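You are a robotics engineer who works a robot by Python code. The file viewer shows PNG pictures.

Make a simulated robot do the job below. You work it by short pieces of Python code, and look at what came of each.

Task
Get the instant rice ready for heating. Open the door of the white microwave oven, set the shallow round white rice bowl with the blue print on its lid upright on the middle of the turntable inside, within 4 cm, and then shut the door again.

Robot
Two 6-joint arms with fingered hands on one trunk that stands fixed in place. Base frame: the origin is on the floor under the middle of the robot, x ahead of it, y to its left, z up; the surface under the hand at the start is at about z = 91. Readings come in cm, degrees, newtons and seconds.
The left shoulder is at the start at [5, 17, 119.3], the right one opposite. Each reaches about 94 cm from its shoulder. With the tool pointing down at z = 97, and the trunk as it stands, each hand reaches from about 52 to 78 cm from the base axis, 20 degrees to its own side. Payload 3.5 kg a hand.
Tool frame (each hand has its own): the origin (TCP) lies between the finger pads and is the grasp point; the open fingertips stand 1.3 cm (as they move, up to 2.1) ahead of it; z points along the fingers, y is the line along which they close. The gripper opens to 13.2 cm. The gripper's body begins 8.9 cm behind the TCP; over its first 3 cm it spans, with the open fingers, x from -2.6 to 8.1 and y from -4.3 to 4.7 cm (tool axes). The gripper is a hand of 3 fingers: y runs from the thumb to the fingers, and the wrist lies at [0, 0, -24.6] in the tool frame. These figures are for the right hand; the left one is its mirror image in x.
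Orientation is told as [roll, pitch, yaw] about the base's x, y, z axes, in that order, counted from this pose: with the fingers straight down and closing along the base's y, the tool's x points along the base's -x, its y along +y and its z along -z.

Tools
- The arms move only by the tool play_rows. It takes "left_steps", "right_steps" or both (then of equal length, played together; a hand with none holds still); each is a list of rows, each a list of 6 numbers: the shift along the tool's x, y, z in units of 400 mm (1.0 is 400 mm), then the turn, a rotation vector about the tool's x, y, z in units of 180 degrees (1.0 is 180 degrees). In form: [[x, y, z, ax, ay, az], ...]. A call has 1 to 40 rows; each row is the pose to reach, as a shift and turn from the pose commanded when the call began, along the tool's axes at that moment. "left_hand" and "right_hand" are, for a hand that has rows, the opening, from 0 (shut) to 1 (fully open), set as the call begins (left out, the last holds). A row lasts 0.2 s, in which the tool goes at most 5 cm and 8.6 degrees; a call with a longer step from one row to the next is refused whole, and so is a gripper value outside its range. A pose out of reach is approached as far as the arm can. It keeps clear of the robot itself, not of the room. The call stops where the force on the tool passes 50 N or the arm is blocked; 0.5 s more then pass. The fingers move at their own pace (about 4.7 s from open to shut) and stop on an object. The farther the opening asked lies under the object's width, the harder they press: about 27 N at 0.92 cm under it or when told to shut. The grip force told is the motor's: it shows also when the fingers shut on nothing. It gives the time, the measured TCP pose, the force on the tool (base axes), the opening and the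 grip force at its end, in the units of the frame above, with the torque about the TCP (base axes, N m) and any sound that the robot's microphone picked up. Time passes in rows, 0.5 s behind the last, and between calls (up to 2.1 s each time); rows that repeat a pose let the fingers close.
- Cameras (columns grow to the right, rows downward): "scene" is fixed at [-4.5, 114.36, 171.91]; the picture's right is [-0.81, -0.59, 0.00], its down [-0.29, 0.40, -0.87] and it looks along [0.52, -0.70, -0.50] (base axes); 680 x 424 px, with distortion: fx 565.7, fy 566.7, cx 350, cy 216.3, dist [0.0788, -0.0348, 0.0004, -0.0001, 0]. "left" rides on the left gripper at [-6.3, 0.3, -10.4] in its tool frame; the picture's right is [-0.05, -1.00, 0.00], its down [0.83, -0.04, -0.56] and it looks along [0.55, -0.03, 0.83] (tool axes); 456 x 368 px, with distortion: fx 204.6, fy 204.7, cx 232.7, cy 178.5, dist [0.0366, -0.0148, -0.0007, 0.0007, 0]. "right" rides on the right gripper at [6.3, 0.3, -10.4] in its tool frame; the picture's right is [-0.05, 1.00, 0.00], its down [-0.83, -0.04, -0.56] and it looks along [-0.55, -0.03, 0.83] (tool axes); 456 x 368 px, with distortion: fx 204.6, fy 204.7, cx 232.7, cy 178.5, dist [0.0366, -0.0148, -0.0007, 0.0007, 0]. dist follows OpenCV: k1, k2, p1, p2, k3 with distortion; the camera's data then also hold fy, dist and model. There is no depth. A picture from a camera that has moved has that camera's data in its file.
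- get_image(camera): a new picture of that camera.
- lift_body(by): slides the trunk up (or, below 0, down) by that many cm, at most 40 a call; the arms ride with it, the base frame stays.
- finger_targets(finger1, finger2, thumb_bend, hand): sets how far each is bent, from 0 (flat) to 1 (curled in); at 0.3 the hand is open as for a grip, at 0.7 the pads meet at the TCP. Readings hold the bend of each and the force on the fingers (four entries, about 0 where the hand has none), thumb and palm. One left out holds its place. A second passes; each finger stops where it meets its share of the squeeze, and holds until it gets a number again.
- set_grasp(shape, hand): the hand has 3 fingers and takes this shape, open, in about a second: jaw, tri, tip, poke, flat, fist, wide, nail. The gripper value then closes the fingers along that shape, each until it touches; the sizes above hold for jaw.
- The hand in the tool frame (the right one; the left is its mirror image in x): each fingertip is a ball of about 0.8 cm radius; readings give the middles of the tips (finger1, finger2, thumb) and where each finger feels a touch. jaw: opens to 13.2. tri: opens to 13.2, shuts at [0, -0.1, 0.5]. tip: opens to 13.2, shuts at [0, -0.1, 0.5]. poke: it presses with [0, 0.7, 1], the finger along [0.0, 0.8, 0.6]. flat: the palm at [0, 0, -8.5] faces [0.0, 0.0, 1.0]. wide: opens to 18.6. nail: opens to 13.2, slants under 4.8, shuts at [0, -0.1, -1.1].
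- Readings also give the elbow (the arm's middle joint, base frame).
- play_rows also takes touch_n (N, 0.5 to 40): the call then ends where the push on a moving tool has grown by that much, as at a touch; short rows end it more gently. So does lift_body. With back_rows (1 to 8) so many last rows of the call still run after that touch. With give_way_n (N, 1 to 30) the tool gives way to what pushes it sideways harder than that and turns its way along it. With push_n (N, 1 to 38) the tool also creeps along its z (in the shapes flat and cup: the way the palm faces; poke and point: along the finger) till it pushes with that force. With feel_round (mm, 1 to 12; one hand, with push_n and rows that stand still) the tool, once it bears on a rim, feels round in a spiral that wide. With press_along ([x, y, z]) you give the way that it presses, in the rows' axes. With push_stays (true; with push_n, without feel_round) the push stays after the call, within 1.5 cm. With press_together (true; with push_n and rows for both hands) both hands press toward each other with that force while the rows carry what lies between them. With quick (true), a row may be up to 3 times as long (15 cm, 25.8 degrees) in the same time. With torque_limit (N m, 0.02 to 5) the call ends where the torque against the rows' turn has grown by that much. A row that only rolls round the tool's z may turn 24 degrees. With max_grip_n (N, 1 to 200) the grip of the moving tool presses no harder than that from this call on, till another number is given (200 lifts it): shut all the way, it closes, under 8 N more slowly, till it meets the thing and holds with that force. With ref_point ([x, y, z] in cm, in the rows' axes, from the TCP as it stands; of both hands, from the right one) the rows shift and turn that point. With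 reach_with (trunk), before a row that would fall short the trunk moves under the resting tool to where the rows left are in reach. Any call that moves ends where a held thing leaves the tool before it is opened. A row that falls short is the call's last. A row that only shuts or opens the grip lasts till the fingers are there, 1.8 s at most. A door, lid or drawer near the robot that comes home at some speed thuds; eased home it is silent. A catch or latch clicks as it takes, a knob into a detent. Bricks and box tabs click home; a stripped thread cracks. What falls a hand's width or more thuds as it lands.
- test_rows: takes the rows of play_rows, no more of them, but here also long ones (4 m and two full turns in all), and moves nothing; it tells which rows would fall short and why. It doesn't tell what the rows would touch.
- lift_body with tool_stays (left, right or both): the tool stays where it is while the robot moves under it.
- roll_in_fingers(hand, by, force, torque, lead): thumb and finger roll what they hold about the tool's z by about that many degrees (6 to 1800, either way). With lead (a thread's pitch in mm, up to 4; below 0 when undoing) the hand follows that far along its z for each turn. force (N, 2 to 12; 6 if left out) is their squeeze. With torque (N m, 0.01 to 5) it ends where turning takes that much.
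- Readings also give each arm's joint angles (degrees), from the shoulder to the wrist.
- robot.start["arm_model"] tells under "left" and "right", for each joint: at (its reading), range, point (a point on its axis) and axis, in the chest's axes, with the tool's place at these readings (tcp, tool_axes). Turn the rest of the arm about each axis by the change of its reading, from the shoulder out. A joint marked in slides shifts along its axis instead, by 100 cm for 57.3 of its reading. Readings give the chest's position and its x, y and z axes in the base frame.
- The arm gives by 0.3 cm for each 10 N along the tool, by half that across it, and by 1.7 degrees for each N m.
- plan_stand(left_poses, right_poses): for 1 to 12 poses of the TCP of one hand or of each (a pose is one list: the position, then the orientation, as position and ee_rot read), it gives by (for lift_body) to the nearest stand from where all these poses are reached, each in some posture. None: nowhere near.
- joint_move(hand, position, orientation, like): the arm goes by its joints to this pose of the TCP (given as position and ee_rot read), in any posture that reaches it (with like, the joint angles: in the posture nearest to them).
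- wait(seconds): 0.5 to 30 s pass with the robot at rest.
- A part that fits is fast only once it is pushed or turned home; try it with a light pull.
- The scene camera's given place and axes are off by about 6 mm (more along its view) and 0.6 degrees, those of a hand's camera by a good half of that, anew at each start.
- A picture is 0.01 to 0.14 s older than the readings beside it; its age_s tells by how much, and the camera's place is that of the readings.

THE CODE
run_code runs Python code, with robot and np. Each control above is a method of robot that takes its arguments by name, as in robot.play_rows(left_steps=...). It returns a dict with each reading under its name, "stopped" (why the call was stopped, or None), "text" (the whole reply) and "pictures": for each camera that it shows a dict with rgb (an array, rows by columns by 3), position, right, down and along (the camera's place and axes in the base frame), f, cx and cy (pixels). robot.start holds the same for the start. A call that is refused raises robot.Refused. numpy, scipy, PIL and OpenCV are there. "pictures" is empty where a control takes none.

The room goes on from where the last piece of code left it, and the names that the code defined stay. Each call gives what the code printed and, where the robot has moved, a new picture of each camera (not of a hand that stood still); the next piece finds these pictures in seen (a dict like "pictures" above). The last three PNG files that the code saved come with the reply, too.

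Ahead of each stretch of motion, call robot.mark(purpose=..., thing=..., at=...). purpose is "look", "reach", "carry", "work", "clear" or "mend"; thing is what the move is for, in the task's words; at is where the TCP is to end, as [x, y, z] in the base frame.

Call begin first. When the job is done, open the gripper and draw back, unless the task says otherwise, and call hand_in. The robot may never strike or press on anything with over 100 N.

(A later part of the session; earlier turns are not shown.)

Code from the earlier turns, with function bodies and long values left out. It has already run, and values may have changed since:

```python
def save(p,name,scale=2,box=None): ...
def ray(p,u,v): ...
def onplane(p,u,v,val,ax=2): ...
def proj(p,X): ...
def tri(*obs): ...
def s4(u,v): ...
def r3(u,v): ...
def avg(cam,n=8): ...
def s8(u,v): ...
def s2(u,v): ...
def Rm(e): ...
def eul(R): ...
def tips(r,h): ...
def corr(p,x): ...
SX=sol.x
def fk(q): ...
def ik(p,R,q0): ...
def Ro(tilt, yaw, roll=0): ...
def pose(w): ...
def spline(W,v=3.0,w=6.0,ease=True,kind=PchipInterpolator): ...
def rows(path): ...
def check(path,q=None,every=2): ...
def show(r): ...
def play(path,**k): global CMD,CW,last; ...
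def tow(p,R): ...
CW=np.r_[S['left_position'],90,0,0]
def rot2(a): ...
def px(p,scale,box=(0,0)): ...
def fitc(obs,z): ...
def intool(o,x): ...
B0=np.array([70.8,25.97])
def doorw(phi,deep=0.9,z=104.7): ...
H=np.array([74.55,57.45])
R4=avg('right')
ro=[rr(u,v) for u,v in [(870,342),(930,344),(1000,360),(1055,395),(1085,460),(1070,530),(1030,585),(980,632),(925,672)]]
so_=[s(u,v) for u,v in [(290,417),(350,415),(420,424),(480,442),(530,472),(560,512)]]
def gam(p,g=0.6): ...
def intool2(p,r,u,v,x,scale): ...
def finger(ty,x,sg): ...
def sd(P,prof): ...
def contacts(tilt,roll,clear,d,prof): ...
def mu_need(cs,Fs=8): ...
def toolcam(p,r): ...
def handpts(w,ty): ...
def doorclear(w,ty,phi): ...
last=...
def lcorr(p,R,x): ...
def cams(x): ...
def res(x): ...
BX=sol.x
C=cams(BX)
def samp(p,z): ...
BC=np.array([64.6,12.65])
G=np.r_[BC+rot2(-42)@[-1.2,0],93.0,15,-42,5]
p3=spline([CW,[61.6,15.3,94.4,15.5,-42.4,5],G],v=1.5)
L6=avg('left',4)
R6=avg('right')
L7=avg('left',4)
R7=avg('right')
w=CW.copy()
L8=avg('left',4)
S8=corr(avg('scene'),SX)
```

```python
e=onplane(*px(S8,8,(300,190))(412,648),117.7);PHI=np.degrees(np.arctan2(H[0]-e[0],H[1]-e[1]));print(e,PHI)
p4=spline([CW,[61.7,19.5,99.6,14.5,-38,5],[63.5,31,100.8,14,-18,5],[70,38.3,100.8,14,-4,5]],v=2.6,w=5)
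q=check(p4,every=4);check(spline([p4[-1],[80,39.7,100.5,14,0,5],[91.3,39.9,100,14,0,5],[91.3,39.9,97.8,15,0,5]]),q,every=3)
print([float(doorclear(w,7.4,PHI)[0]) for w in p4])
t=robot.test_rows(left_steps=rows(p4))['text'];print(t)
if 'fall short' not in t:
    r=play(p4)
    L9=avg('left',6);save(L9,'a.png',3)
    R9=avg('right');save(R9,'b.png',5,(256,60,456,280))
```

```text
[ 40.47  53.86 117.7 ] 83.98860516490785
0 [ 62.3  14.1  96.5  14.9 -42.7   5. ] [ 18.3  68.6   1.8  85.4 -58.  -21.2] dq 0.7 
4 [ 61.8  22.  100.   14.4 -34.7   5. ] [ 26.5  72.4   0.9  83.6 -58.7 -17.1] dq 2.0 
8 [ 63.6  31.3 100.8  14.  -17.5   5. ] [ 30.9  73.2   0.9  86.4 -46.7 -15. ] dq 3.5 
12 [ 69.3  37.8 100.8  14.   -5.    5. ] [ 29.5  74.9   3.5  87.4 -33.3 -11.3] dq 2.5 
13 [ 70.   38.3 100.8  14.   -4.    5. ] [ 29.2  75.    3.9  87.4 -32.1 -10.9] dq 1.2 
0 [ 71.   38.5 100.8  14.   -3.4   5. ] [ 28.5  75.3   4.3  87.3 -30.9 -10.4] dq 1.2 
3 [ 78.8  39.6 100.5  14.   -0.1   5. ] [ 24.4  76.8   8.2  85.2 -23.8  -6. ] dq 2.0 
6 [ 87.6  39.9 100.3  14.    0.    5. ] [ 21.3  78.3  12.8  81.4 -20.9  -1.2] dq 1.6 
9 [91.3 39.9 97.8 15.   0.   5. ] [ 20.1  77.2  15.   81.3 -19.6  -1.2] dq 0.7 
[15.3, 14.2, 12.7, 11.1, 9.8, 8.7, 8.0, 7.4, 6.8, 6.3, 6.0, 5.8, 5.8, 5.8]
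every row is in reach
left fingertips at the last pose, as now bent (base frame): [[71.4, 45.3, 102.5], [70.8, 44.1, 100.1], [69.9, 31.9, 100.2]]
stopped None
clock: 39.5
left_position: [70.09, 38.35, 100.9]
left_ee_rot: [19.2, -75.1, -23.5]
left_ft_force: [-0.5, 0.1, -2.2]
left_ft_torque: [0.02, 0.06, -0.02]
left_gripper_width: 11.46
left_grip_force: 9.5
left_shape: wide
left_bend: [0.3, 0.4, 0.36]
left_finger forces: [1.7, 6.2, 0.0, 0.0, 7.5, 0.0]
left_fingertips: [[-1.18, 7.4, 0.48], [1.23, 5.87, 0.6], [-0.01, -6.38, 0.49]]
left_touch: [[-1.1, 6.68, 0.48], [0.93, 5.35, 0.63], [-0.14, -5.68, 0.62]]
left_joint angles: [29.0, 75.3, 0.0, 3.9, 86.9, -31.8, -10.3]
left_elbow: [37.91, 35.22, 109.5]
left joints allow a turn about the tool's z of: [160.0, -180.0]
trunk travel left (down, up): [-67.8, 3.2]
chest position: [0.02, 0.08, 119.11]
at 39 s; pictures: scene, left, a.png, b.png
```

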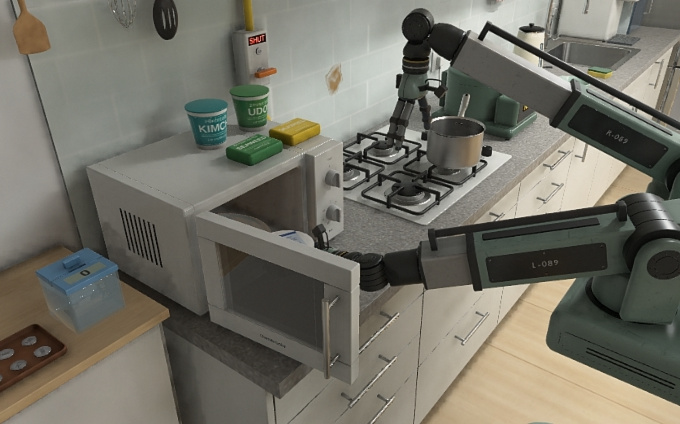

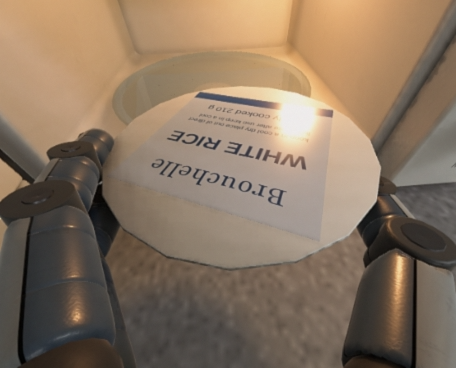

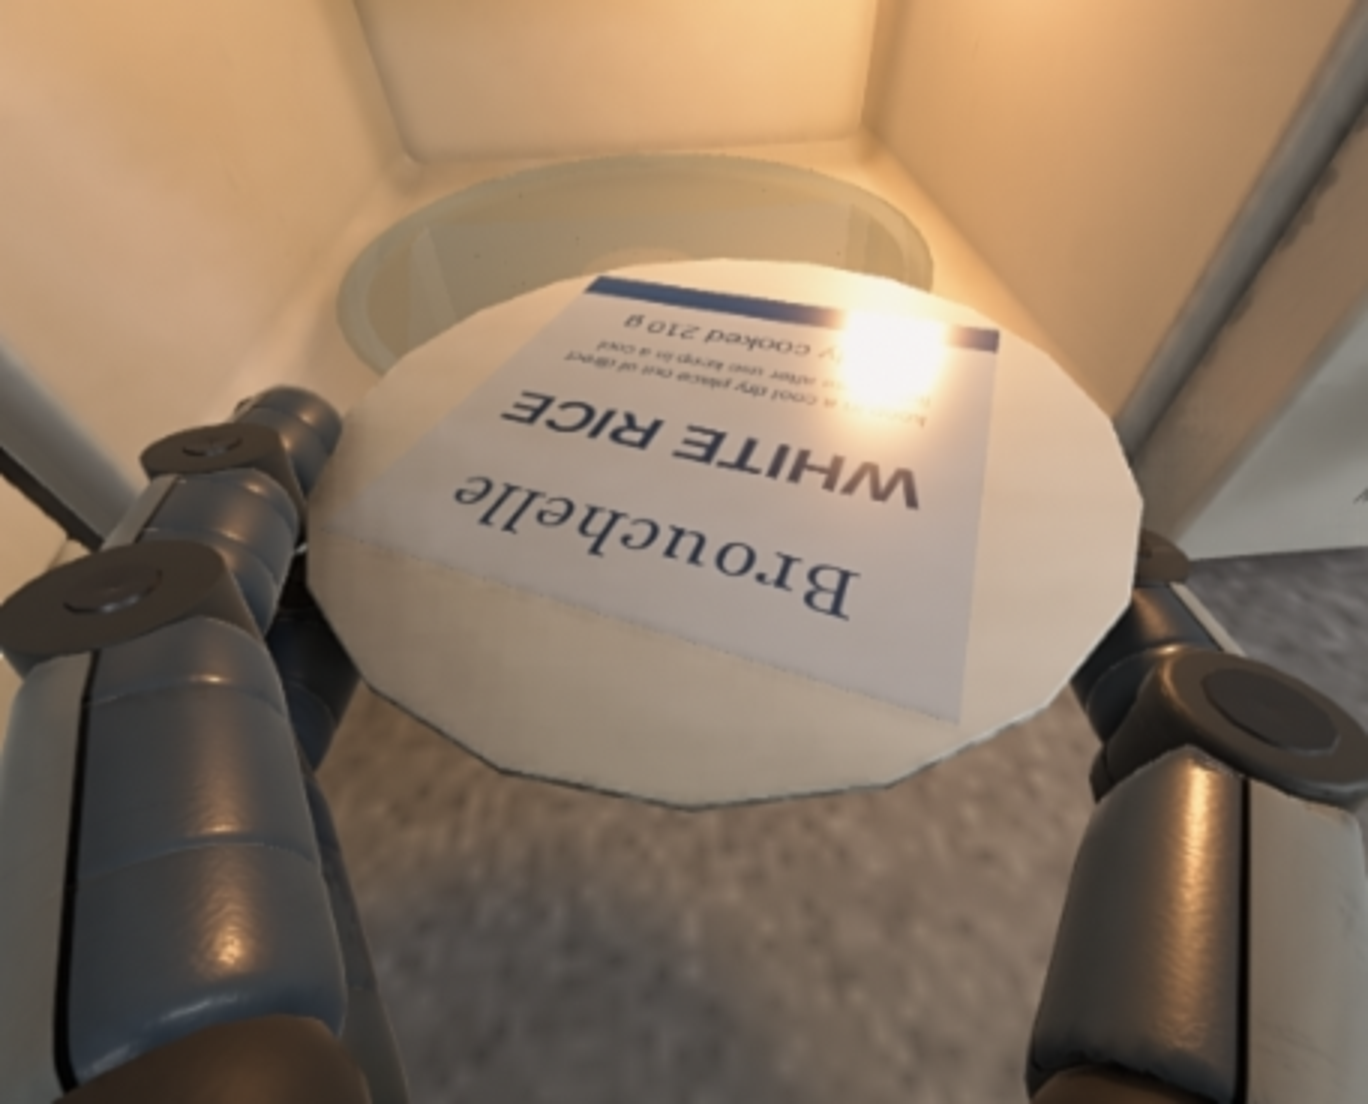

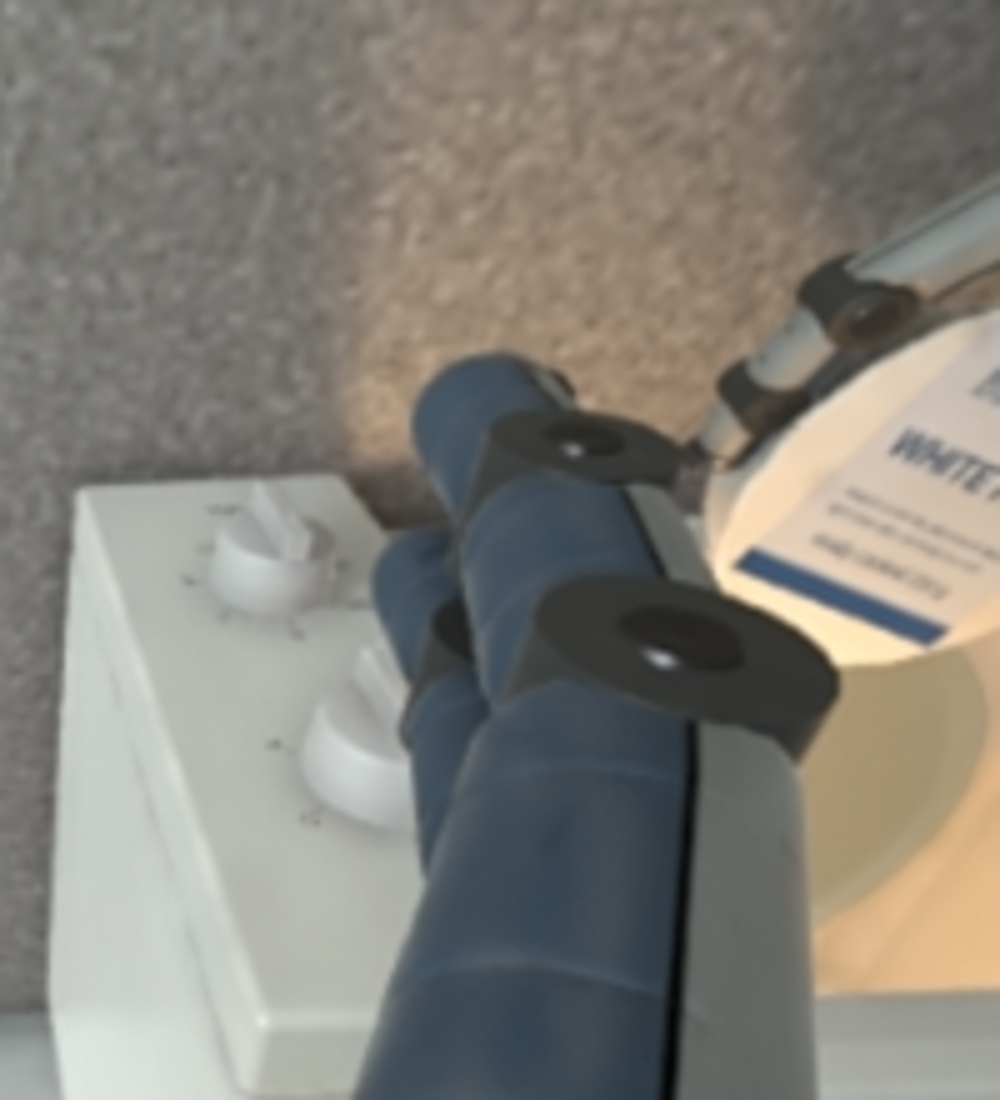

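```python
L9c=lcorr(L9,Rm(last['left_ee_rot']),BX[:6]);l9=px(L9c,3)
lo=[l9(u,v) for u,v in [(375,372),(345,335),(337,303),(355,262),(410,218),(500,178),(600,158),(690,153),(780,163),(860,188),(915,225),(934,265)]]
R4c=corr(R4,BX[6:12]);ro2=[(R4c,)+o[1:] for o in ro];so2=[(C['S'],)+o[1:] for o in so_]
for z in(95.5,96,96.3,96.6,97,97.5):
    al=lo+ro2+so2;c=fitc(al,z);pts=np.array([onplane(*o,z) for o in al]);print(z,c,np.std(np.linalg.norm(pts[:,:2]-c[:2],axis=1)).round(3),fitc(lo,z),fitc(ro2,z))
print('back corners',onplane(*l9(410,163),95.3),onplane(*l9(868,135),95.3))
```

```text
95.5 [94.59 39.9  14.84] 0.252 [94.99 39.98 14.63] [93.87 41.02 13.9 ]
96 [93.65 39.85 14.24] 0.173 [93.78 39.94 14.09] [93.31 40.52 13.71]
96.3 [93.09 39.82 13.88] 0.175 [93.05 39.92 13.77] [92.98 40.22 13.6 ]
96.6 [92.53 39.79 13.53] 0.22 [92.33 39.89 13.44] [92.65 39.92 13.48]
97 [91.8  39.75 13.06] 0.316 [91.36 39.86 13.01] [92.2  39.52 13.33]
97.5 [90.9  39.71 12.48] 0.461 [90.15 39.82 12.47] [91.64 39.02 13.13]
back corners [111.27  55.56  95.3 ] [111.42  23.79  95.3 ]
at 39 s; pictures: none, as the robot has not moved
```

```python
robot.mark(purpose='carry',thing='rice bowl',at=[91.5,40.1,98.2])
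p5=spline([CW,[79,39.9,100.6,14,0,5],[89.5,40.1,100.0,14.3,0,5],[91.5,40.1,99.3,14.5,0,5]],v=2.4,w=5)
t=robot.test_rows(left_steps=rows(p5+[np.array([91.5,40.1,97.5,14.5,0,5])]))['text'];print(t)
if 'fall short' not in t:
    r=play(p5)
    if not r['stopped'] and np.linalg.norm(np.array(r['left_ft_force'])-[0,0,-2.1])<2:
        w=CW.copy()
        r=play([w-np.array([0,0,.13*i,0,0,0]) for i in range(1,15)],touch_n=2.0)
    L10=avg('left',6);save(L10,'a.png',3)
```

```text
every row is in reach
left fingertips at the last pose, as now bent (base frame): [[92.4, 47.3, 99.2], [91.9, 45.9, 96.8], [91.8, 33.7, 96.9]]
stopped None
clock: 42.9
left_position: [91.51, 40.05, 99.43]
left_ee_rot: [20.0, -74.6, -20.6]
left_ft_force: [0.2, -0.4, -2.3]
left_ft_torque: [0.03, 0.04, 0.0]
left_gripper_width: 11.46
left_grip_force: 9.8
left_shape: wide
left_bend: [0.3, 0.4, 0.36]
left_finger forces: [1.7, 6.2, 0.1, 0.1, 7.6, 0.0]
left_fingertips: [[-1.18, 7.4, 0.48], [1.23, 5.87, 0.6], [-0.01, -6.38, 0.49]]
left_touch: [[-1.08, 6.65, 0.44], [0.9, 5.26, 0.6], [-0.21, -5.67, 0.67]]
left_joint angles: [20.1, 78.5, 0.0, 14.9, 79.2, -19.7, 0.8]
left_elbow: [58.48, 36.62, 107.78]
left joints allow a turn about the tool's z of: [170.0, -170.0]
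trunk travel left (down, up): [-67.8, 3.2]
chest position: [0.05, 0.08, 119.11]
stopped stopped in row 12 (left hand): the force on the tool changed by as much as was asked; the commanded pose now lies on the row's line, as far along as the tool got
clock: 45.9
left_position: [91.51, 40.04, 98.2]
left_ee_rot: [19.6, -74.7, -20.2]
left_ft_force: [-0.4, -0.4, -2.1]
left_ft_torque: [-0.05, -0.01, -0.01]
left_gripper_width: 11.46
left_grip_force: 9.4
left_shape: wide
left_bend: [0.3, 0.4, 0.36]
left_finger forces: [1.7, 6.3, 0.1, 0.0, 7.5, 0.1]
left_fingertips: [[-1.18, 7.4, 0.48], [1.23, 5.87, 0.6], [0.0, -6.27, 0.46]]
left_touch: [[-1.13, 6.65, 0.42], [0.95, 5.25, 0.59], [-0.17, -5.66, 0.57]]
left_joint angles: [20.2, 77.4, 0.0, 15.1, 82.3, -19.7, -2.3]
left_elbow: [58.01, 36.7, 106.6]
left joints allow a turn about the tool's z of: [170.0, -170.0]
trunk travel left (down, up): [-67.8, 3.2]
chest position: [0.05, 0.08, 119.11]
stopped in row 12 (left hand): the force on the tool changed by as much as was asked; the commanded pose now lies on the row's line, as far along as the tool got
at 46 s; pictures: scene, left, a.png
```

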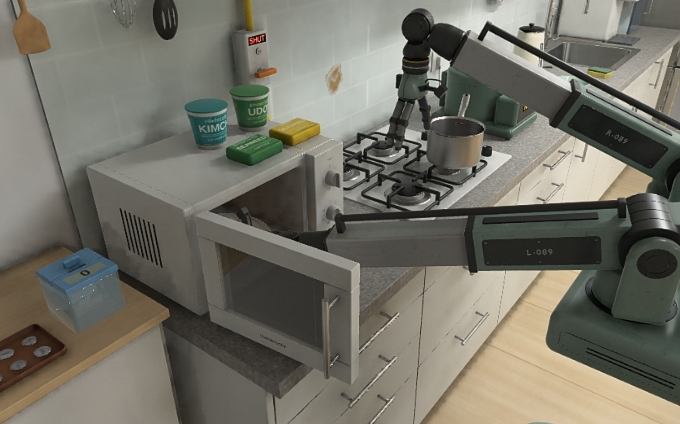

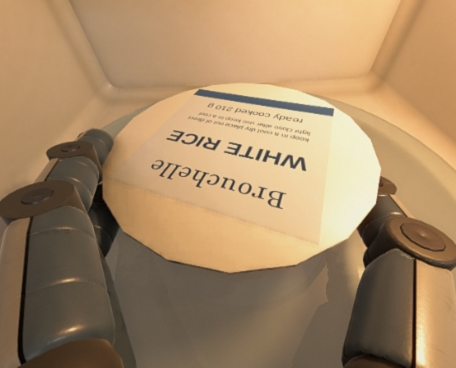

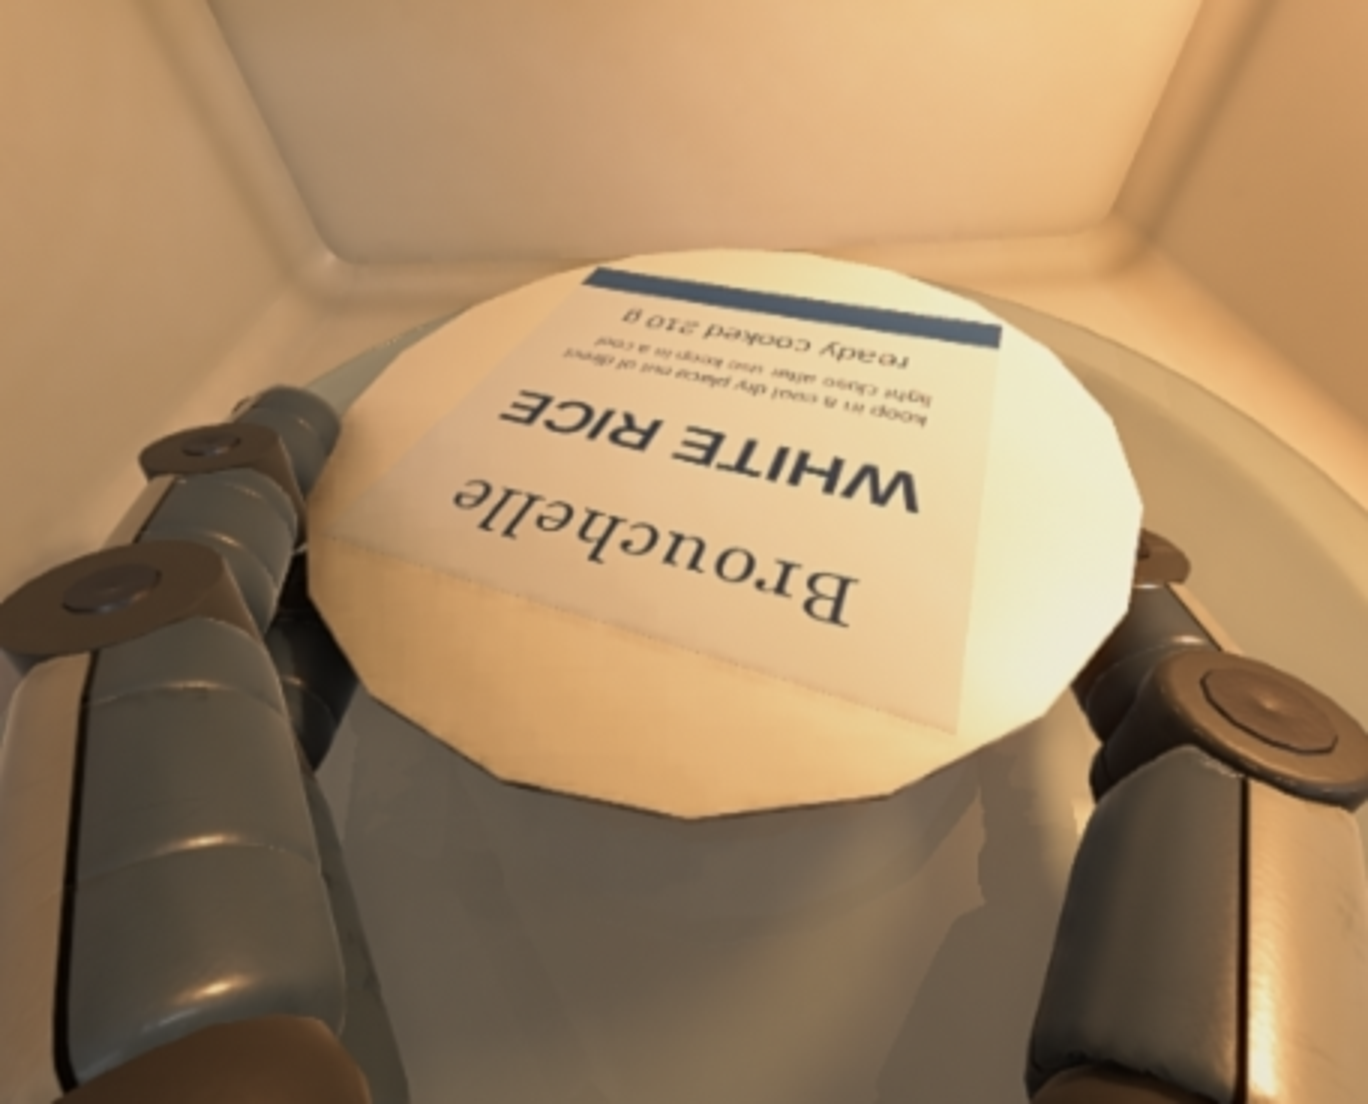

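```python
robot.mark(purpose='clear',thing='rice bowl',at=[78,39.3,101.5])
r=play([CW]*7,left_hand=0.86)
if r['left_gripper_width']>15 and max(r['left_finger forces'])<0.6:
    r=play(spline([CW,[88,40.0,98.9,14.5,0,4],[78,39.3,101.5,15,-2,0]],v=2.4))
L11=avg('left',6);save(L11,'a.png',3)
R11=avg('right');save(R11,'b.png',5,(256,60,456,280))
```

```text
stopped None
clock: 48.5
left_position: [91.46, 40.04, 98.18]
left_ee_rot: [19.6, -74.6, -20.1]
left_ft_force: [0.1, 0.4, 0.1]
left_mean force: [-0.21, 0.06, -0.48]
left_ft_torque: [0.0, -0.01, 0.01]
left_gripper_width: 16.0
left_grip_force: 0.1
left_shape: wide
left_bend: [0.17, 0.17, 0.08]
left_finger forces: [0.0, 0.0, 0.1, 0.1, 0.0, 0.1]
left_fingertips: [[-1.16, 8.81, -0.47], [1.2, 8.83, -0.28], [0.01, -8.97, -0.5]]
left_joint angles: [20.2, 77.4, 0.0, 15.1, 82.3, -19.7, -2.3]
left_elbow: [58.01, 36.7, 106.6]
left joints allow a turn about the tool's z of: [170.0, -170.0]
trunk travel left (down, up): [-67.8, 3.2]
chest position: [0.03, 0.07, 119.11]
stopped None
clock: 50.6
left_position: [78.05, 39.31, 101.32]
left_ee_rot: [0.1, -74.9, -2.0]
left_ft_force: [0.2, 0.5, 0.7]
left_ft_torque: [0.01, 0.03, -0.01]
left_gripper_width: 16.0
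left_grip_force: 0.1
left_shape: wide
left_bend: [0.17, 0.17, 0.08]
left_finger forces: [0.0, 0.1, 0.0, 0.0, 0.1, 0.0]
left_fingertips: [[-1.16, 8.81, -0.47], [1.2, 8.83, -0.28], [0.01, -8.97, -0.5]]
left_joint angles: [25.2, 78.1, 0.0, 7.8, 80.1, -26.5, 3.5]
left_elbow: [45.59, 35.75, 109.88]
left joints allow a turn about the tool's z of: [170.0, -170.0]
trunk travel left (down, up): [-67.8, 3.2]
chest position: [0.02, 0.07, 119.11]
at 51 s; pictures: scene, left, a.png, b.png
```

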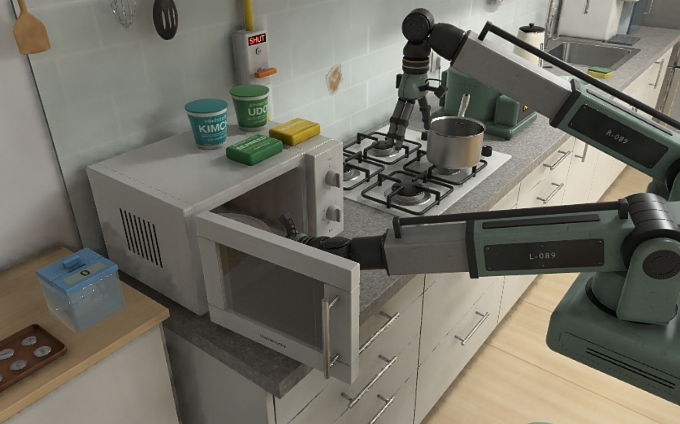

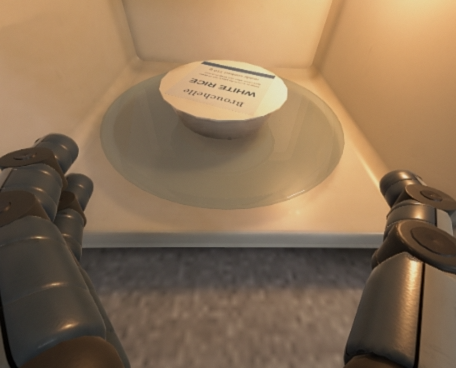

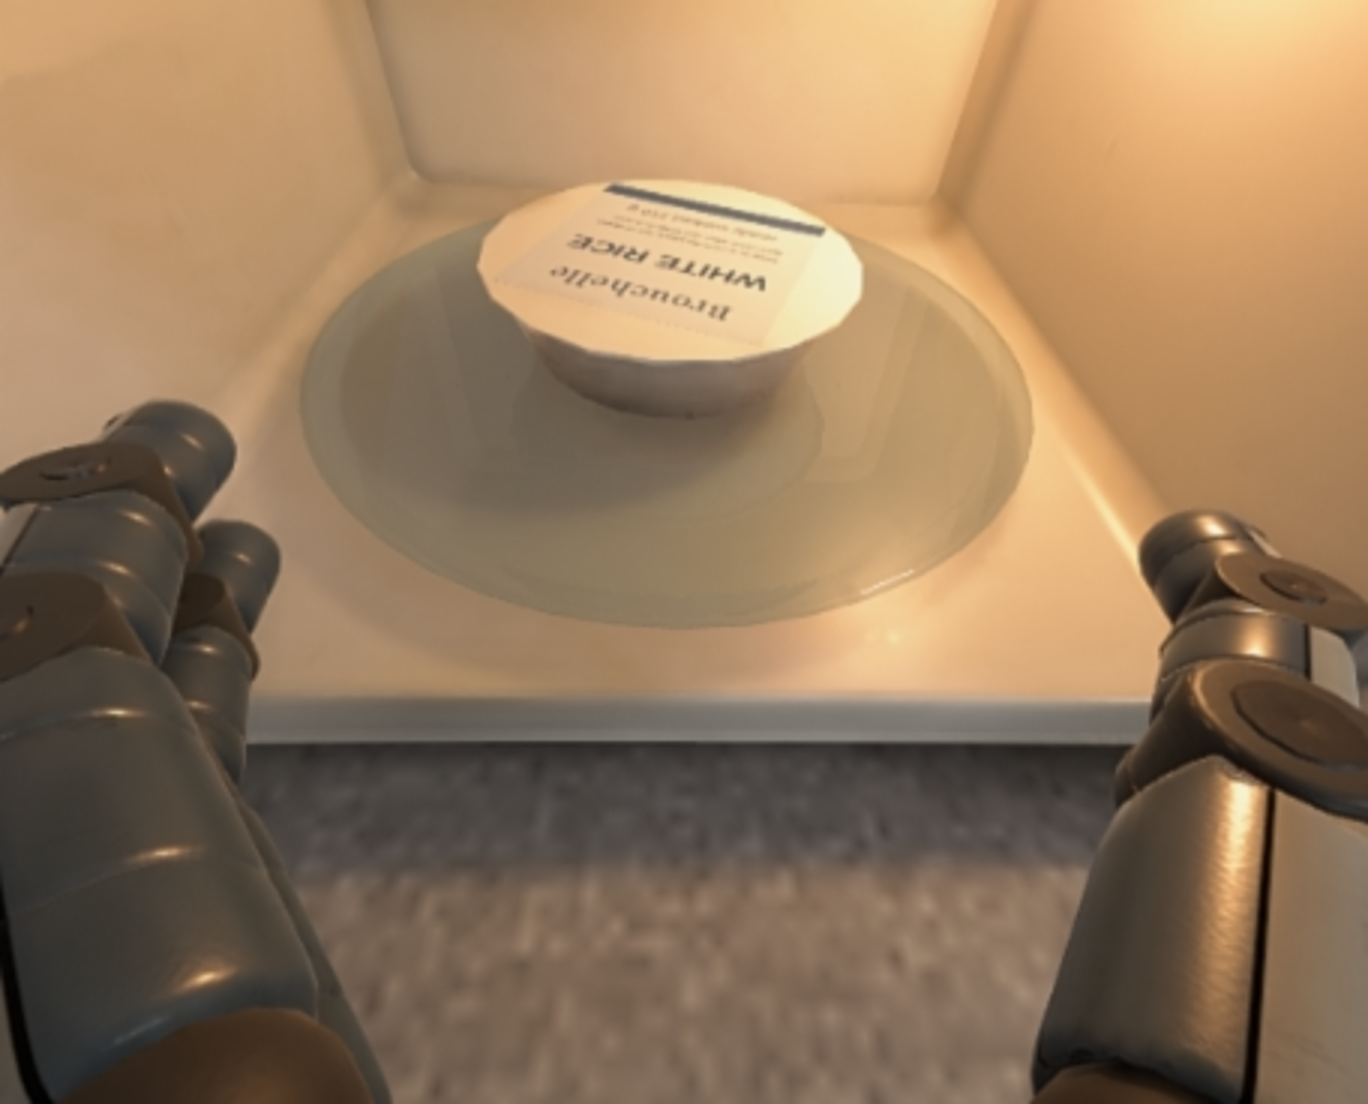

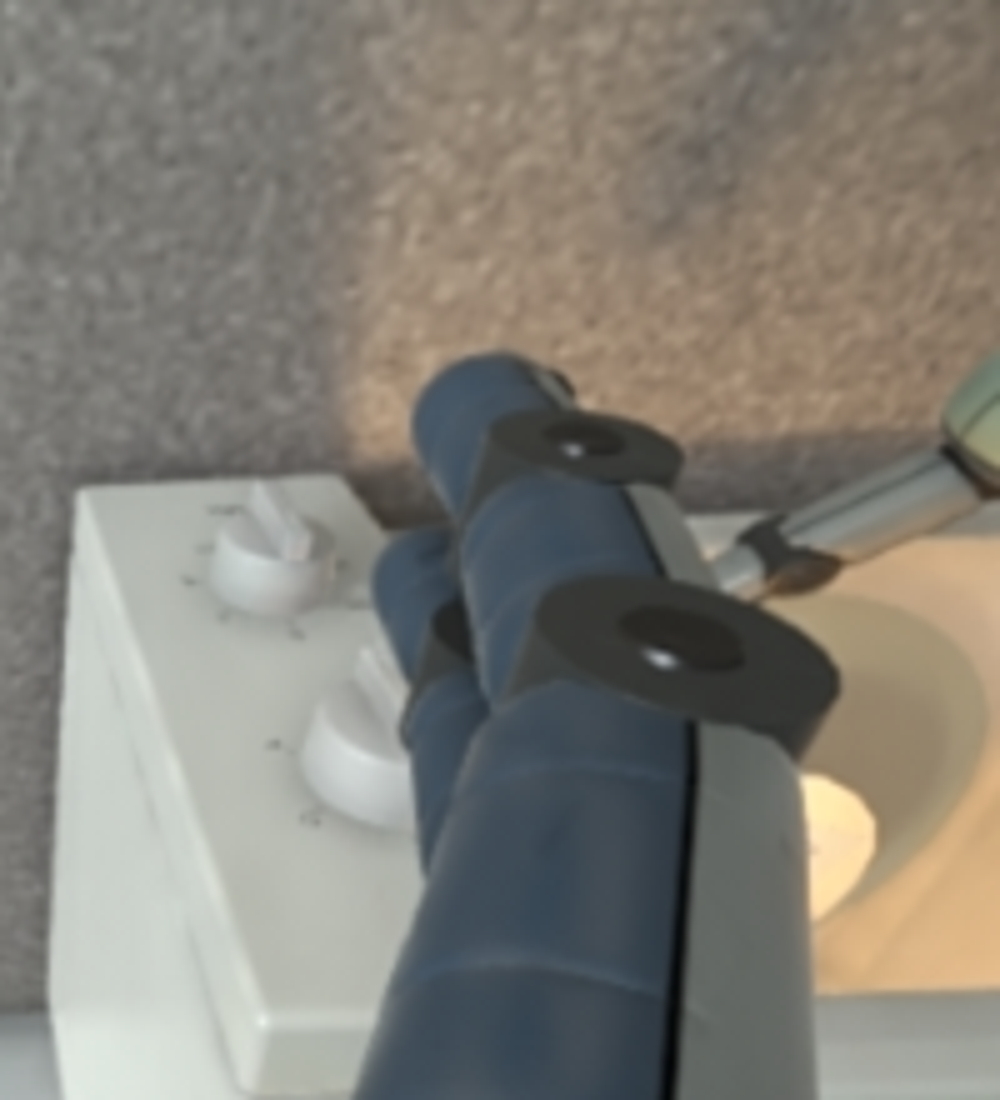

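```python
l=px(lcorr(L11,Rm(last['left_ee_rot']),BX[:6]),3)
tt=fitc([l(u,v) for u,v in [(301,400),(335,320),(420,250),(335,490),(450,578),(680,629),(880,592),(995,510),(1033,415),(1000,335),(900,260)]],96.35)
bb=fitc([l(u,v) for u,v in [(477,268),(491,300),(528,328),(586,349),(660,360),(735,359),(800,344),(846,318),(863,280),(835,230),(750,190),(660,180),(560,192),(495,228)]],99.85)
print(tt,bb,'offset',np.linalg.norm(tt[:2]-bb[:2]))
S11=corr(avg('scene'),SX);save(S11,'c.png',8,(280,250,400,390))
print('bar',H+rot2(-PHI)@(B0-H),(proj(S11,[np.r_[H+rot2(-PHI)@(B0-H),z] for z in (113.3,96)])-[280,250]+.5)*8)
def bywrist(az,rad,z,tilt,yaw):
    dz=z+24.6*np.sin(np.radians(tilt))-119.3;h=np.sqrt(rad**2-dz**2)
    return np.r_[np.array([5,17.])+rot2(az)@[h,0]+rot2(yaw)@[24.6*np.cos(np.radians(tilt)),0],z,tilt,yaw,0]
g=doorw(PHI,deep=1.0);pre=doorw(PHI,deep=-3.0);pre[:2]+=rot2(-40)@[0,.3];pre[4]=-38
W=[CW,[68,38,101.5,15,-7,0],bywrist(42,42.6,101.3,14,-22),bywrist(56,42.5,101.5,15,-33),bywrist(72,43,103,19,-29),[35,53,104.5,22,-26,0],[36.5,58.6,104.7,22,-30,0],pre]
print(np.array(W))
p6=spline(W,v=2.6);check(p6,every=4)
print([(i,)+tuple(map(float,doorclear(w,max(2.5,8.8-0.26*i),PHI))) for i,w in enumerate(p6)])
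print(robot.test_rows(left_steps=rows(p6))['text'])
```

```text
[92.44 39.85 13.57] [92.31 40.11  6.79] offset 0.2901342519851225
bar [42.85 57.88] [[ 360.5   396.61]
 [ 376.54 1016.86]]
[[ 78.    39.3  101.5   15.    -2.    -0.  ]
 [ 68.    38.   101.5   15.    -7.     0.  ]
 [ 57.5   35.4  101.3   14.   -22.     0.  ]
 [ 47.82  37.99 101.5   15.   -33.     0.  ]
 [ 38.38  45.85 103.    19.   -29.     0.  ]
 [ 35.    53.   104.5   22.   -26.     0.  ]
 [ 36.5   58.6  104.7   22.   -30.     0.  ]
 [ 40.74  60.04 104.7   22.   -38.     0.  ]]
0 [ 77.1  39.2 101.5  15.   -2.1  -0. ] [ 25.5  77.9   7.3  80.7 -27.    2.8] dq 0.7 
4 [ 67.6  37.9 101.5  15.   -7.3   0. ] [ 31.5  75.9   3.   83.6 -37.5  -3.7] dq 3.6 
8 [ 57.7  35.4 101.3  14.  -21.8   0. ] [ 41.8  73.5   0.4  82.8 -61.1 -11.3] dq 6.5 
12 [ 47.8  38.  101.5  15.  -33.    0. ] [ 56.1  74.3   0.3  75.8 -85.2 -14.9] dq 4.4 
14 [ 43.4  40.7 101.9  16.3 -31.9   0. ] [ 63.1  75.5  -0.1  72.9 -90.7 -15.3] dq 3.5 BAD
15 [ 41.5  42.3 102.3  17.2 -30.9   0. ] [ 66.5  76.5  -0.   71.5 -92.9 -15.1] dq 3.4 BAD
16 [ 39.7  44.2 102.7  18.2 -29.9   0. ] [ 69.7  77.7   0.2  70.1 -95.  -14.6] dq 3.2 
20 [ 35.   53.  104.5  22.  -26.    0. ] [  78.4   83.1    3.    66.  -100.6  -11.9] dq 1.3 
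24 [ 39.8  60.  104.7  22.  -36.4   0. ] [  73.8   84.7    9.8   65.2 -106.5  -12.9] dq 2.0 
25 [ 40.7  60.  104.7  22.  -38.    0. ] [  72.7   84.8   10.3   65.1 -107.   -13. ] dq 1.0 
[(0, 6.1, 14.1), (1, 6.2, 13.2), (2, 5.7, 12.0), (3, 5.2, 11.1), (4, 4.6, 10.4), (5, 3.8, 9.9), (6, 3.1, 9.4), (7, 2.7, 9.1), (8, 2.7, 8.9), (9, 2.9, 8.6), (10, 3.5, 8.4), (11, 3.1, 8.8), (12, 2.8, 9.2), (13, 2.7, 9.0), (14, 1.6, 7.8), (15, 0.6, 6.9), (16, 0.3, 6.3), (17, -0.0, 5.8), (18, 0.3, 5.4), (19, 1.4, 4.9), (20, 2.6, 4.3), (21, 4.1, 3.7), (22, 4.5, 3.5), (23, 3.6, 2.7), (24, 3.1, 2.1), (25, 3.0, 1.7)]
left hand would fall short: row 15, 16 (row 15: joint 3 at its end (1 is at the shoulder); short by 1.8 cm and 1.0 degrees; another posture of the arm reaches the last pose; with reach_with the robot looks for a place from which the rows are in reach)
left fingertips at the last pose, as now bent (base frame): [[46.2, 67.0, 105.8], [45.6, 67.5, 103.6], [34.9, 53.4, 104.8]]
at 51 s; pictures: scene, c.png
```

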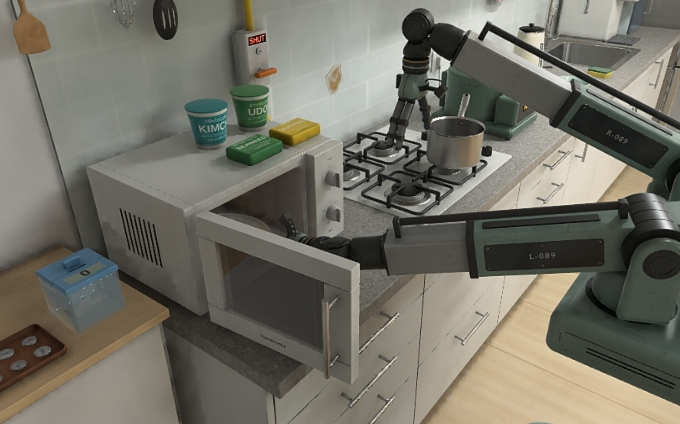

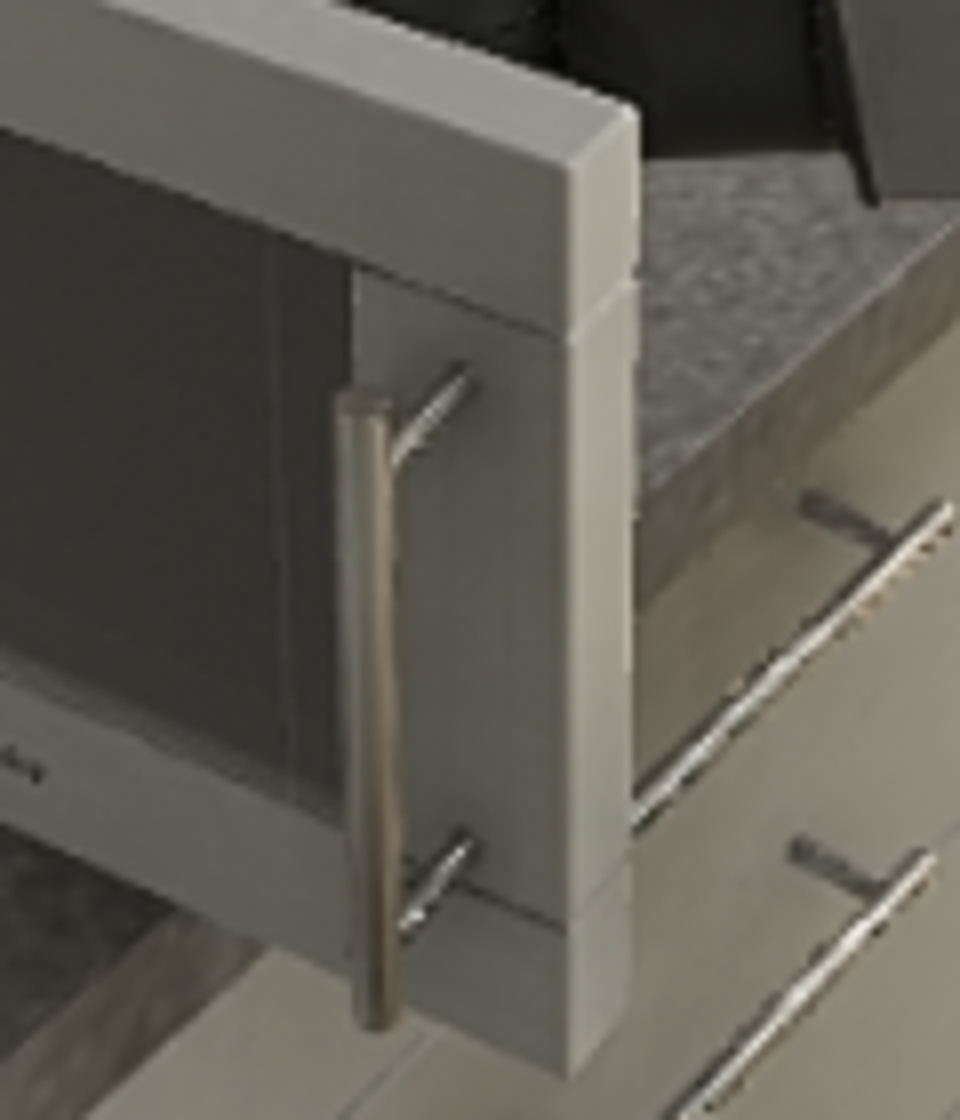

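```python
W=[CW,[68,37.5,101.3,15,-8,0],bywrist(42,42.7,101,14,-27),bywrist(53,42.7,101,14,-42),bywrist(64,42.7,101.5,15,-42),bywrist(76,43,103,19,-31),[34.3,53.5,104.5,22,-27,0],[36.5,58.6,104.7,22,-30,0],pre]
p6=spline(W,v=2.5,w=4.5);check(p6,every=4)
for rate in (.26,.15): print(np.array([doorclear(w,max(2.5,8.8-rate*i),PHI) for i,w in enumerate(p6)]).T)
print(robot.test_rows(left_steps=rows(p6))['text'])
```

```text
0 [ 77.2  39.2 101.5  15.   -2.2  -0. ] [ 25.5  77.9   7.3  80.7 -27.    2.8] dq 0.7 
4 [ 68.3  37.6 101.3  15.   -7.7  -0. ] [ 30.9  75.8   3.3  83.7 -37.3  -3.8] dq 3.5 
8 [ 59.3  33.9 101.   14.1 -22.2   0. ] [ 38.9  73.4   0.7  83.3 -58.7 -11. ] dq 6.4 
12 [ 50.2  33.6 101.   14.  -39.4   0. ] [ 49.9  73.4   0.8  76.8 -85.4 -16. ] dq 6.5 
15 [ 43.4  35.6 101.2  14.4 -42.    0. ] [ 59.1  73.3  -0.   73.  -96.2 -19. ] dq 3.4 BAD
16 [ 41.6  37.2 101.4  14.8 -42.    0. ] [ 62.4  74.    0.2  71.6 -99.3 -19.3] dq 3.3 
20 [ 35.6  44.6 102.7  18.3 -32.5   0. ] [  74.9   77.9    0.3   68.  -102.2  -17.2] dq 2.8 
24 [ 34.3  54.  104.5  22.  -27.    0. ] [  79.3   83.4    3.8   65.7 -102.5  -12.5] dq 1.2 
28 [ 40.   60.  104.7  22.  -36.5   0. ] [  73.6   84.7    9.8   65.2 -106.4  -12.8] dq 1.8 
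29 [ 40.7  60.  104.7  22.  -38.    0. ] [  72.7   84.8   10.3   65.1 -107.   -13. ] dq 0.9 
[[ 6.1  6.2  5.8  5.3  4.8  4.3  3.7  3.3  2.9  2.7  2.5  2.6  3.3  4.3  5.5  5.1  4.6  3.6  3.3  3.5  3.4  2.8  2.8  3.   3.6  4.5  4.4  3.5  3.1
   3. ]
 [14.1 13.3 12.2 11.3 10.6 10.2  9.9  9.7  9.3  8.9  8.4  7.9  7.8  8.7 10.4 11.4 10.9 10.   9.3  9.   8.8  7.9  7.   6.1  5.3  4.3  3.5  2.5  2.1
   1.7]]
[[ 6.1  6.2  5.8  5.3  4.8  4.3  3.7  3.3  2.9  2.7  2.5  2.6  3.3  4.3  5.5  5.1  4.5  3.4  2.9  2.4  1.6  1.1  1.4  2.5  4.3  5.9  5.2  3.5  2.5
   2.1]
 [14.1 13.3 12.2 11.3 10.6 10.2  9.9  9.7  9.3  8.9  8.4  7.9  7.8  8.7 10.4 11.4 10.9  9.8  9.1  8.5  7.6  6.3  4.9  4.   3.8  3.8  3.9  3.7  3.7
   3.2]]
left hand would fall short: row 16 (row 16: joint 3 at its end (1 is at the shoulder); short by 2.5 cm and 0.0 degrees; another posture of the arm reaches the last pose; with reach_with the robot looks for a place from which the rows are in reach)
left fingertips at the last pose, as now bent (base frame): [[46.2, 67.0, 105.8], [45.6, 67.5, 103.6], [34.9, 53.4, 104.8]]
at 51 s; pictures: scene
```

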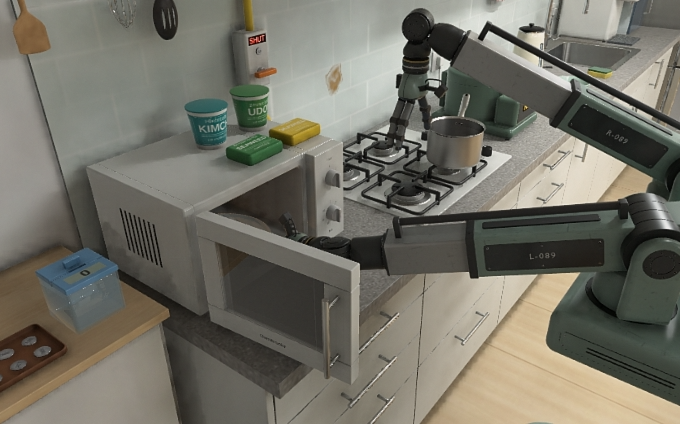

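```python
W.insert(4,bywrist(58.5,42.9,101.2,14.4,-43))
p6=spline(W,v=2.5,w=4.5)
cl=np.array([doorclear(w,max(2.5,8.8-.2*i),PHI) for i,w in enumerate(p6)]).min(0);print(cl)
t=robot.test_rows(left_steps=rows(p6))['text'];print(t)
if 'fall short' not in t and cl.min()>1.4:
    robot.mark(purpose='reach',thing='door of the microwave oven (its handle)',at=[float(x) for x in g[:3]])
    r=play(p6,left_hand=0.17,max_grip_n=15)
    L12=avg('left',4);save(L12,'a.png',2)
    b=H+rot2(-PHI)@(B0-H);print((proj(lcorr(L12,Rm(last['left_ee_rot']),BX[:6]),[np.r_[b,z] for z in (96,105,111)])+.5)*2)
```

```text
[1.8 2.1]
every row is in reach
left fingertips at the last pose, as now bent (base frame): [[46.2, 67.0, 105.8], [45.6, 67.5, 103.6], [34.9, 53.4, 104.8]]
stopped None
clock: 57.1
left_position: [40.72, 60.22, 104.63]
left_ee_rot: [-0.9, -67.9, -37.0]
left_ft_force: [0.0, -1.2, -0.3]
left_ft_torque: [0.02, 0.03, -0.02]
left_gripper_width: 3.13
left_grip_force: 0.0
left_shape: wide
left_bend: [0.6, 0.61, 0.6]
left_finger forces: [0.0, 0.1, 0.1, 0.1, 0.0, 0.0]
left_fingertips: [[-1.24, 2.33, 0.55], [1.2, 2.32, 0.46], [0.01, -2.48, 0.44]]
left_joint angles: [72.8, 85.0, 0.0, 10.4, 65.0, -107.2, -12.6]
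left_elbow: [19.79, 64.68, 114.63]
left joints allow a turn about the tool's z of: [160.0, -180.0]
trunk travel left (down, up): [-67.8, 3.2]
chest position: [-0.07, 0.1, 119.26]
[[474.56 400.19]
 [495.25 263.93]
 [531.59  26.64]]
at 57 s; pictures: scene, left, a.png
```

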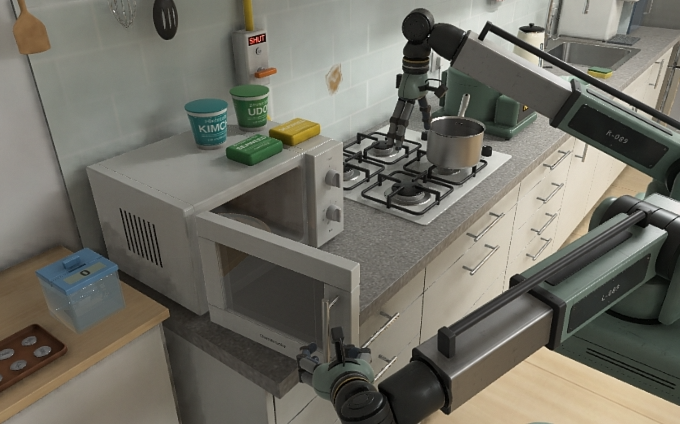

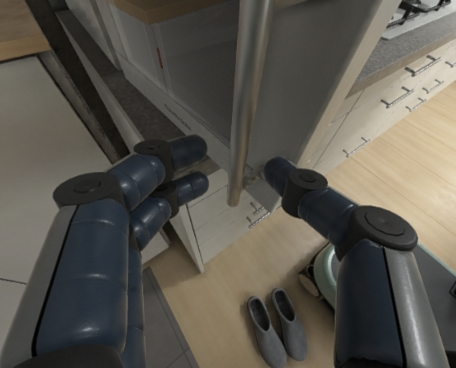

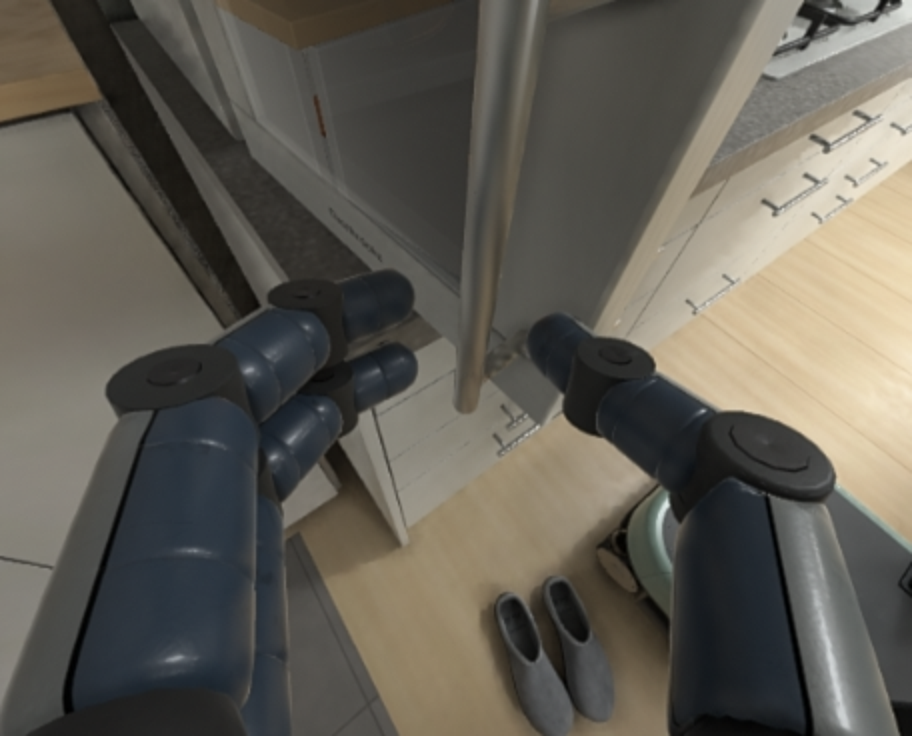

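```python
g=doorw(84.4,deep=1.0);g[:2]+=rot2(-40)@[0,.25]
r=play(spline([CW,g],v=1.6))
r=play([CW],left_hand=0.0,max_grip_n=12)
if not r['stopped'] and np.linalg.norm(r['left_ft_force'])<8:
    robot.mark(purpose='work',thing='door of the microwave oven',at=[72.8,25.7,104.7])
    ang=[83.5,82,79.5,76,72,68,64,60,56,52,48,44,40,36,32,28,24,20.5,17,14,11.5,9.5,8,7]
    p7=[doorw(a,deep=np.interp(a,[50,83.5],[1.9,1.1])) for a in ang]
    t=robot.test_rows(left_steps=rows(p7))['text'];print(t)
    if 'fall short' not in t: r=play(p7)
L13=avg('left',4);save(L13,'a.png',2)
S13=corr(avg('scene'),SX);save(S13,'b.png',5,(160,130,400,350))
```

```text
stopped None
clock: 59.1
left_position: [43.77, 57.73, 104.61]
left_ee_rot: [-0.2, -68.2, -39.8]
left_ft_force: [-0.2, 0.2, -0.2]
left_ft_torque: [-0.02, 0.0, -0.01]
left_gripper_width: 3.13
left_grip_force: 0.0
left_shape: wide
left_bend: [0.6, 0.61, 0.6]
left_finger forces: [0.0, 0.0, 0.0, 0.0, 0.1, 0.0]
left_fingertips: [[-1.24, 2.33, 0.55], [1.2, 2.32, 0.46], [0.01, -2.48, 0.44]]
left_joint angles: [68.9, 84.8, 0.0, 10.1, 65.6, -105.5, -12.2]
left_elbow: [22.7, 63.04, 114.86]
left joints allow a turn about the tool's z of: [160.0, -180.0]
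trunk travel left (down, up): [-67.8, 3.2]
chest position: [-0.07, 0.09, 119.26]
stopped None
clock: 60.9
left_position: [43.78, 57.71, 104.61]
left_ee_rot: [-0.2, -68.2, -39.8]
left_ft_force: [-0.6, -0.1, -0.5]
left_mean force: [-0.22, 0.02, 0.04]
left_ft_torque: [0.01, 0.0, 0.0]
left_gripper_width: 0.0
left_grip_force: 3.3
left_shape: wide
left_bend: [0.72, 0.71, 0.7]
left_finger forces: [0.0, 0.0, 0.0, 0.0, 0.2, 0.1]
left_fingertips: [[-1.2, 0.38, 0.51], [1.22, 0.47, 0.4], [-0.09, -0.42, 0.27]]
left_joint angles: [68.9, 84.8, 0.0, 10.1, 65.6, -105.5, -12.2]
left_elbow: [22.7, 63.04, 114.86]
left joints allow a turn about the tool's z of: [160.0, -180.0]
trunk travel left (down, up): [-67.8, 3.2]
chest position: [-0.07, 0.09, 119.26]
every row is in reach
left fingertips at the last pose, as now bent (base frame): [[69.8, 26.3, 105.6], [68.9, 26.7, 103.4], [69.0, 25.7, 104.5]]
stopped None
clock: 66.4
left_position: [68.92, 26.17, 104.61]
left_ee_rot: [-0.6, -67.9, -15.6]
left_ft_force: [-0.1, -0.7, -0.1]
left_ft_torque: [0.0, -0.02, 0.02]
left_gripper_width: 0.0
left_grip_force: 11.8
left_shape: wide
left_bend: [0.72, 0.71, 0.7]
left_finger forces: [0.1, 0.0, 0.0, 0.0, 0.1, 0.0]
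left_fingertips: [[-1.18, 0.31, 0.51], [1.15, 0.52, 0.5], [-0.09, -0.42, 0.27]]
left_joint angles: [20.3, 83.2, 0.0, 1.8, 62.7, -38.4, 18.0]
left_elbow: [37.73, 28.98, 115.2]
left joints allow a turn about the tool's z of: [190.0, -150.0]
trunk travel left (down, up): [-67.8, 3.2]
chest position: [-0.03, -0.03, 119.28]
at 67 s; pictures: scene, left, a.png, b.png
```

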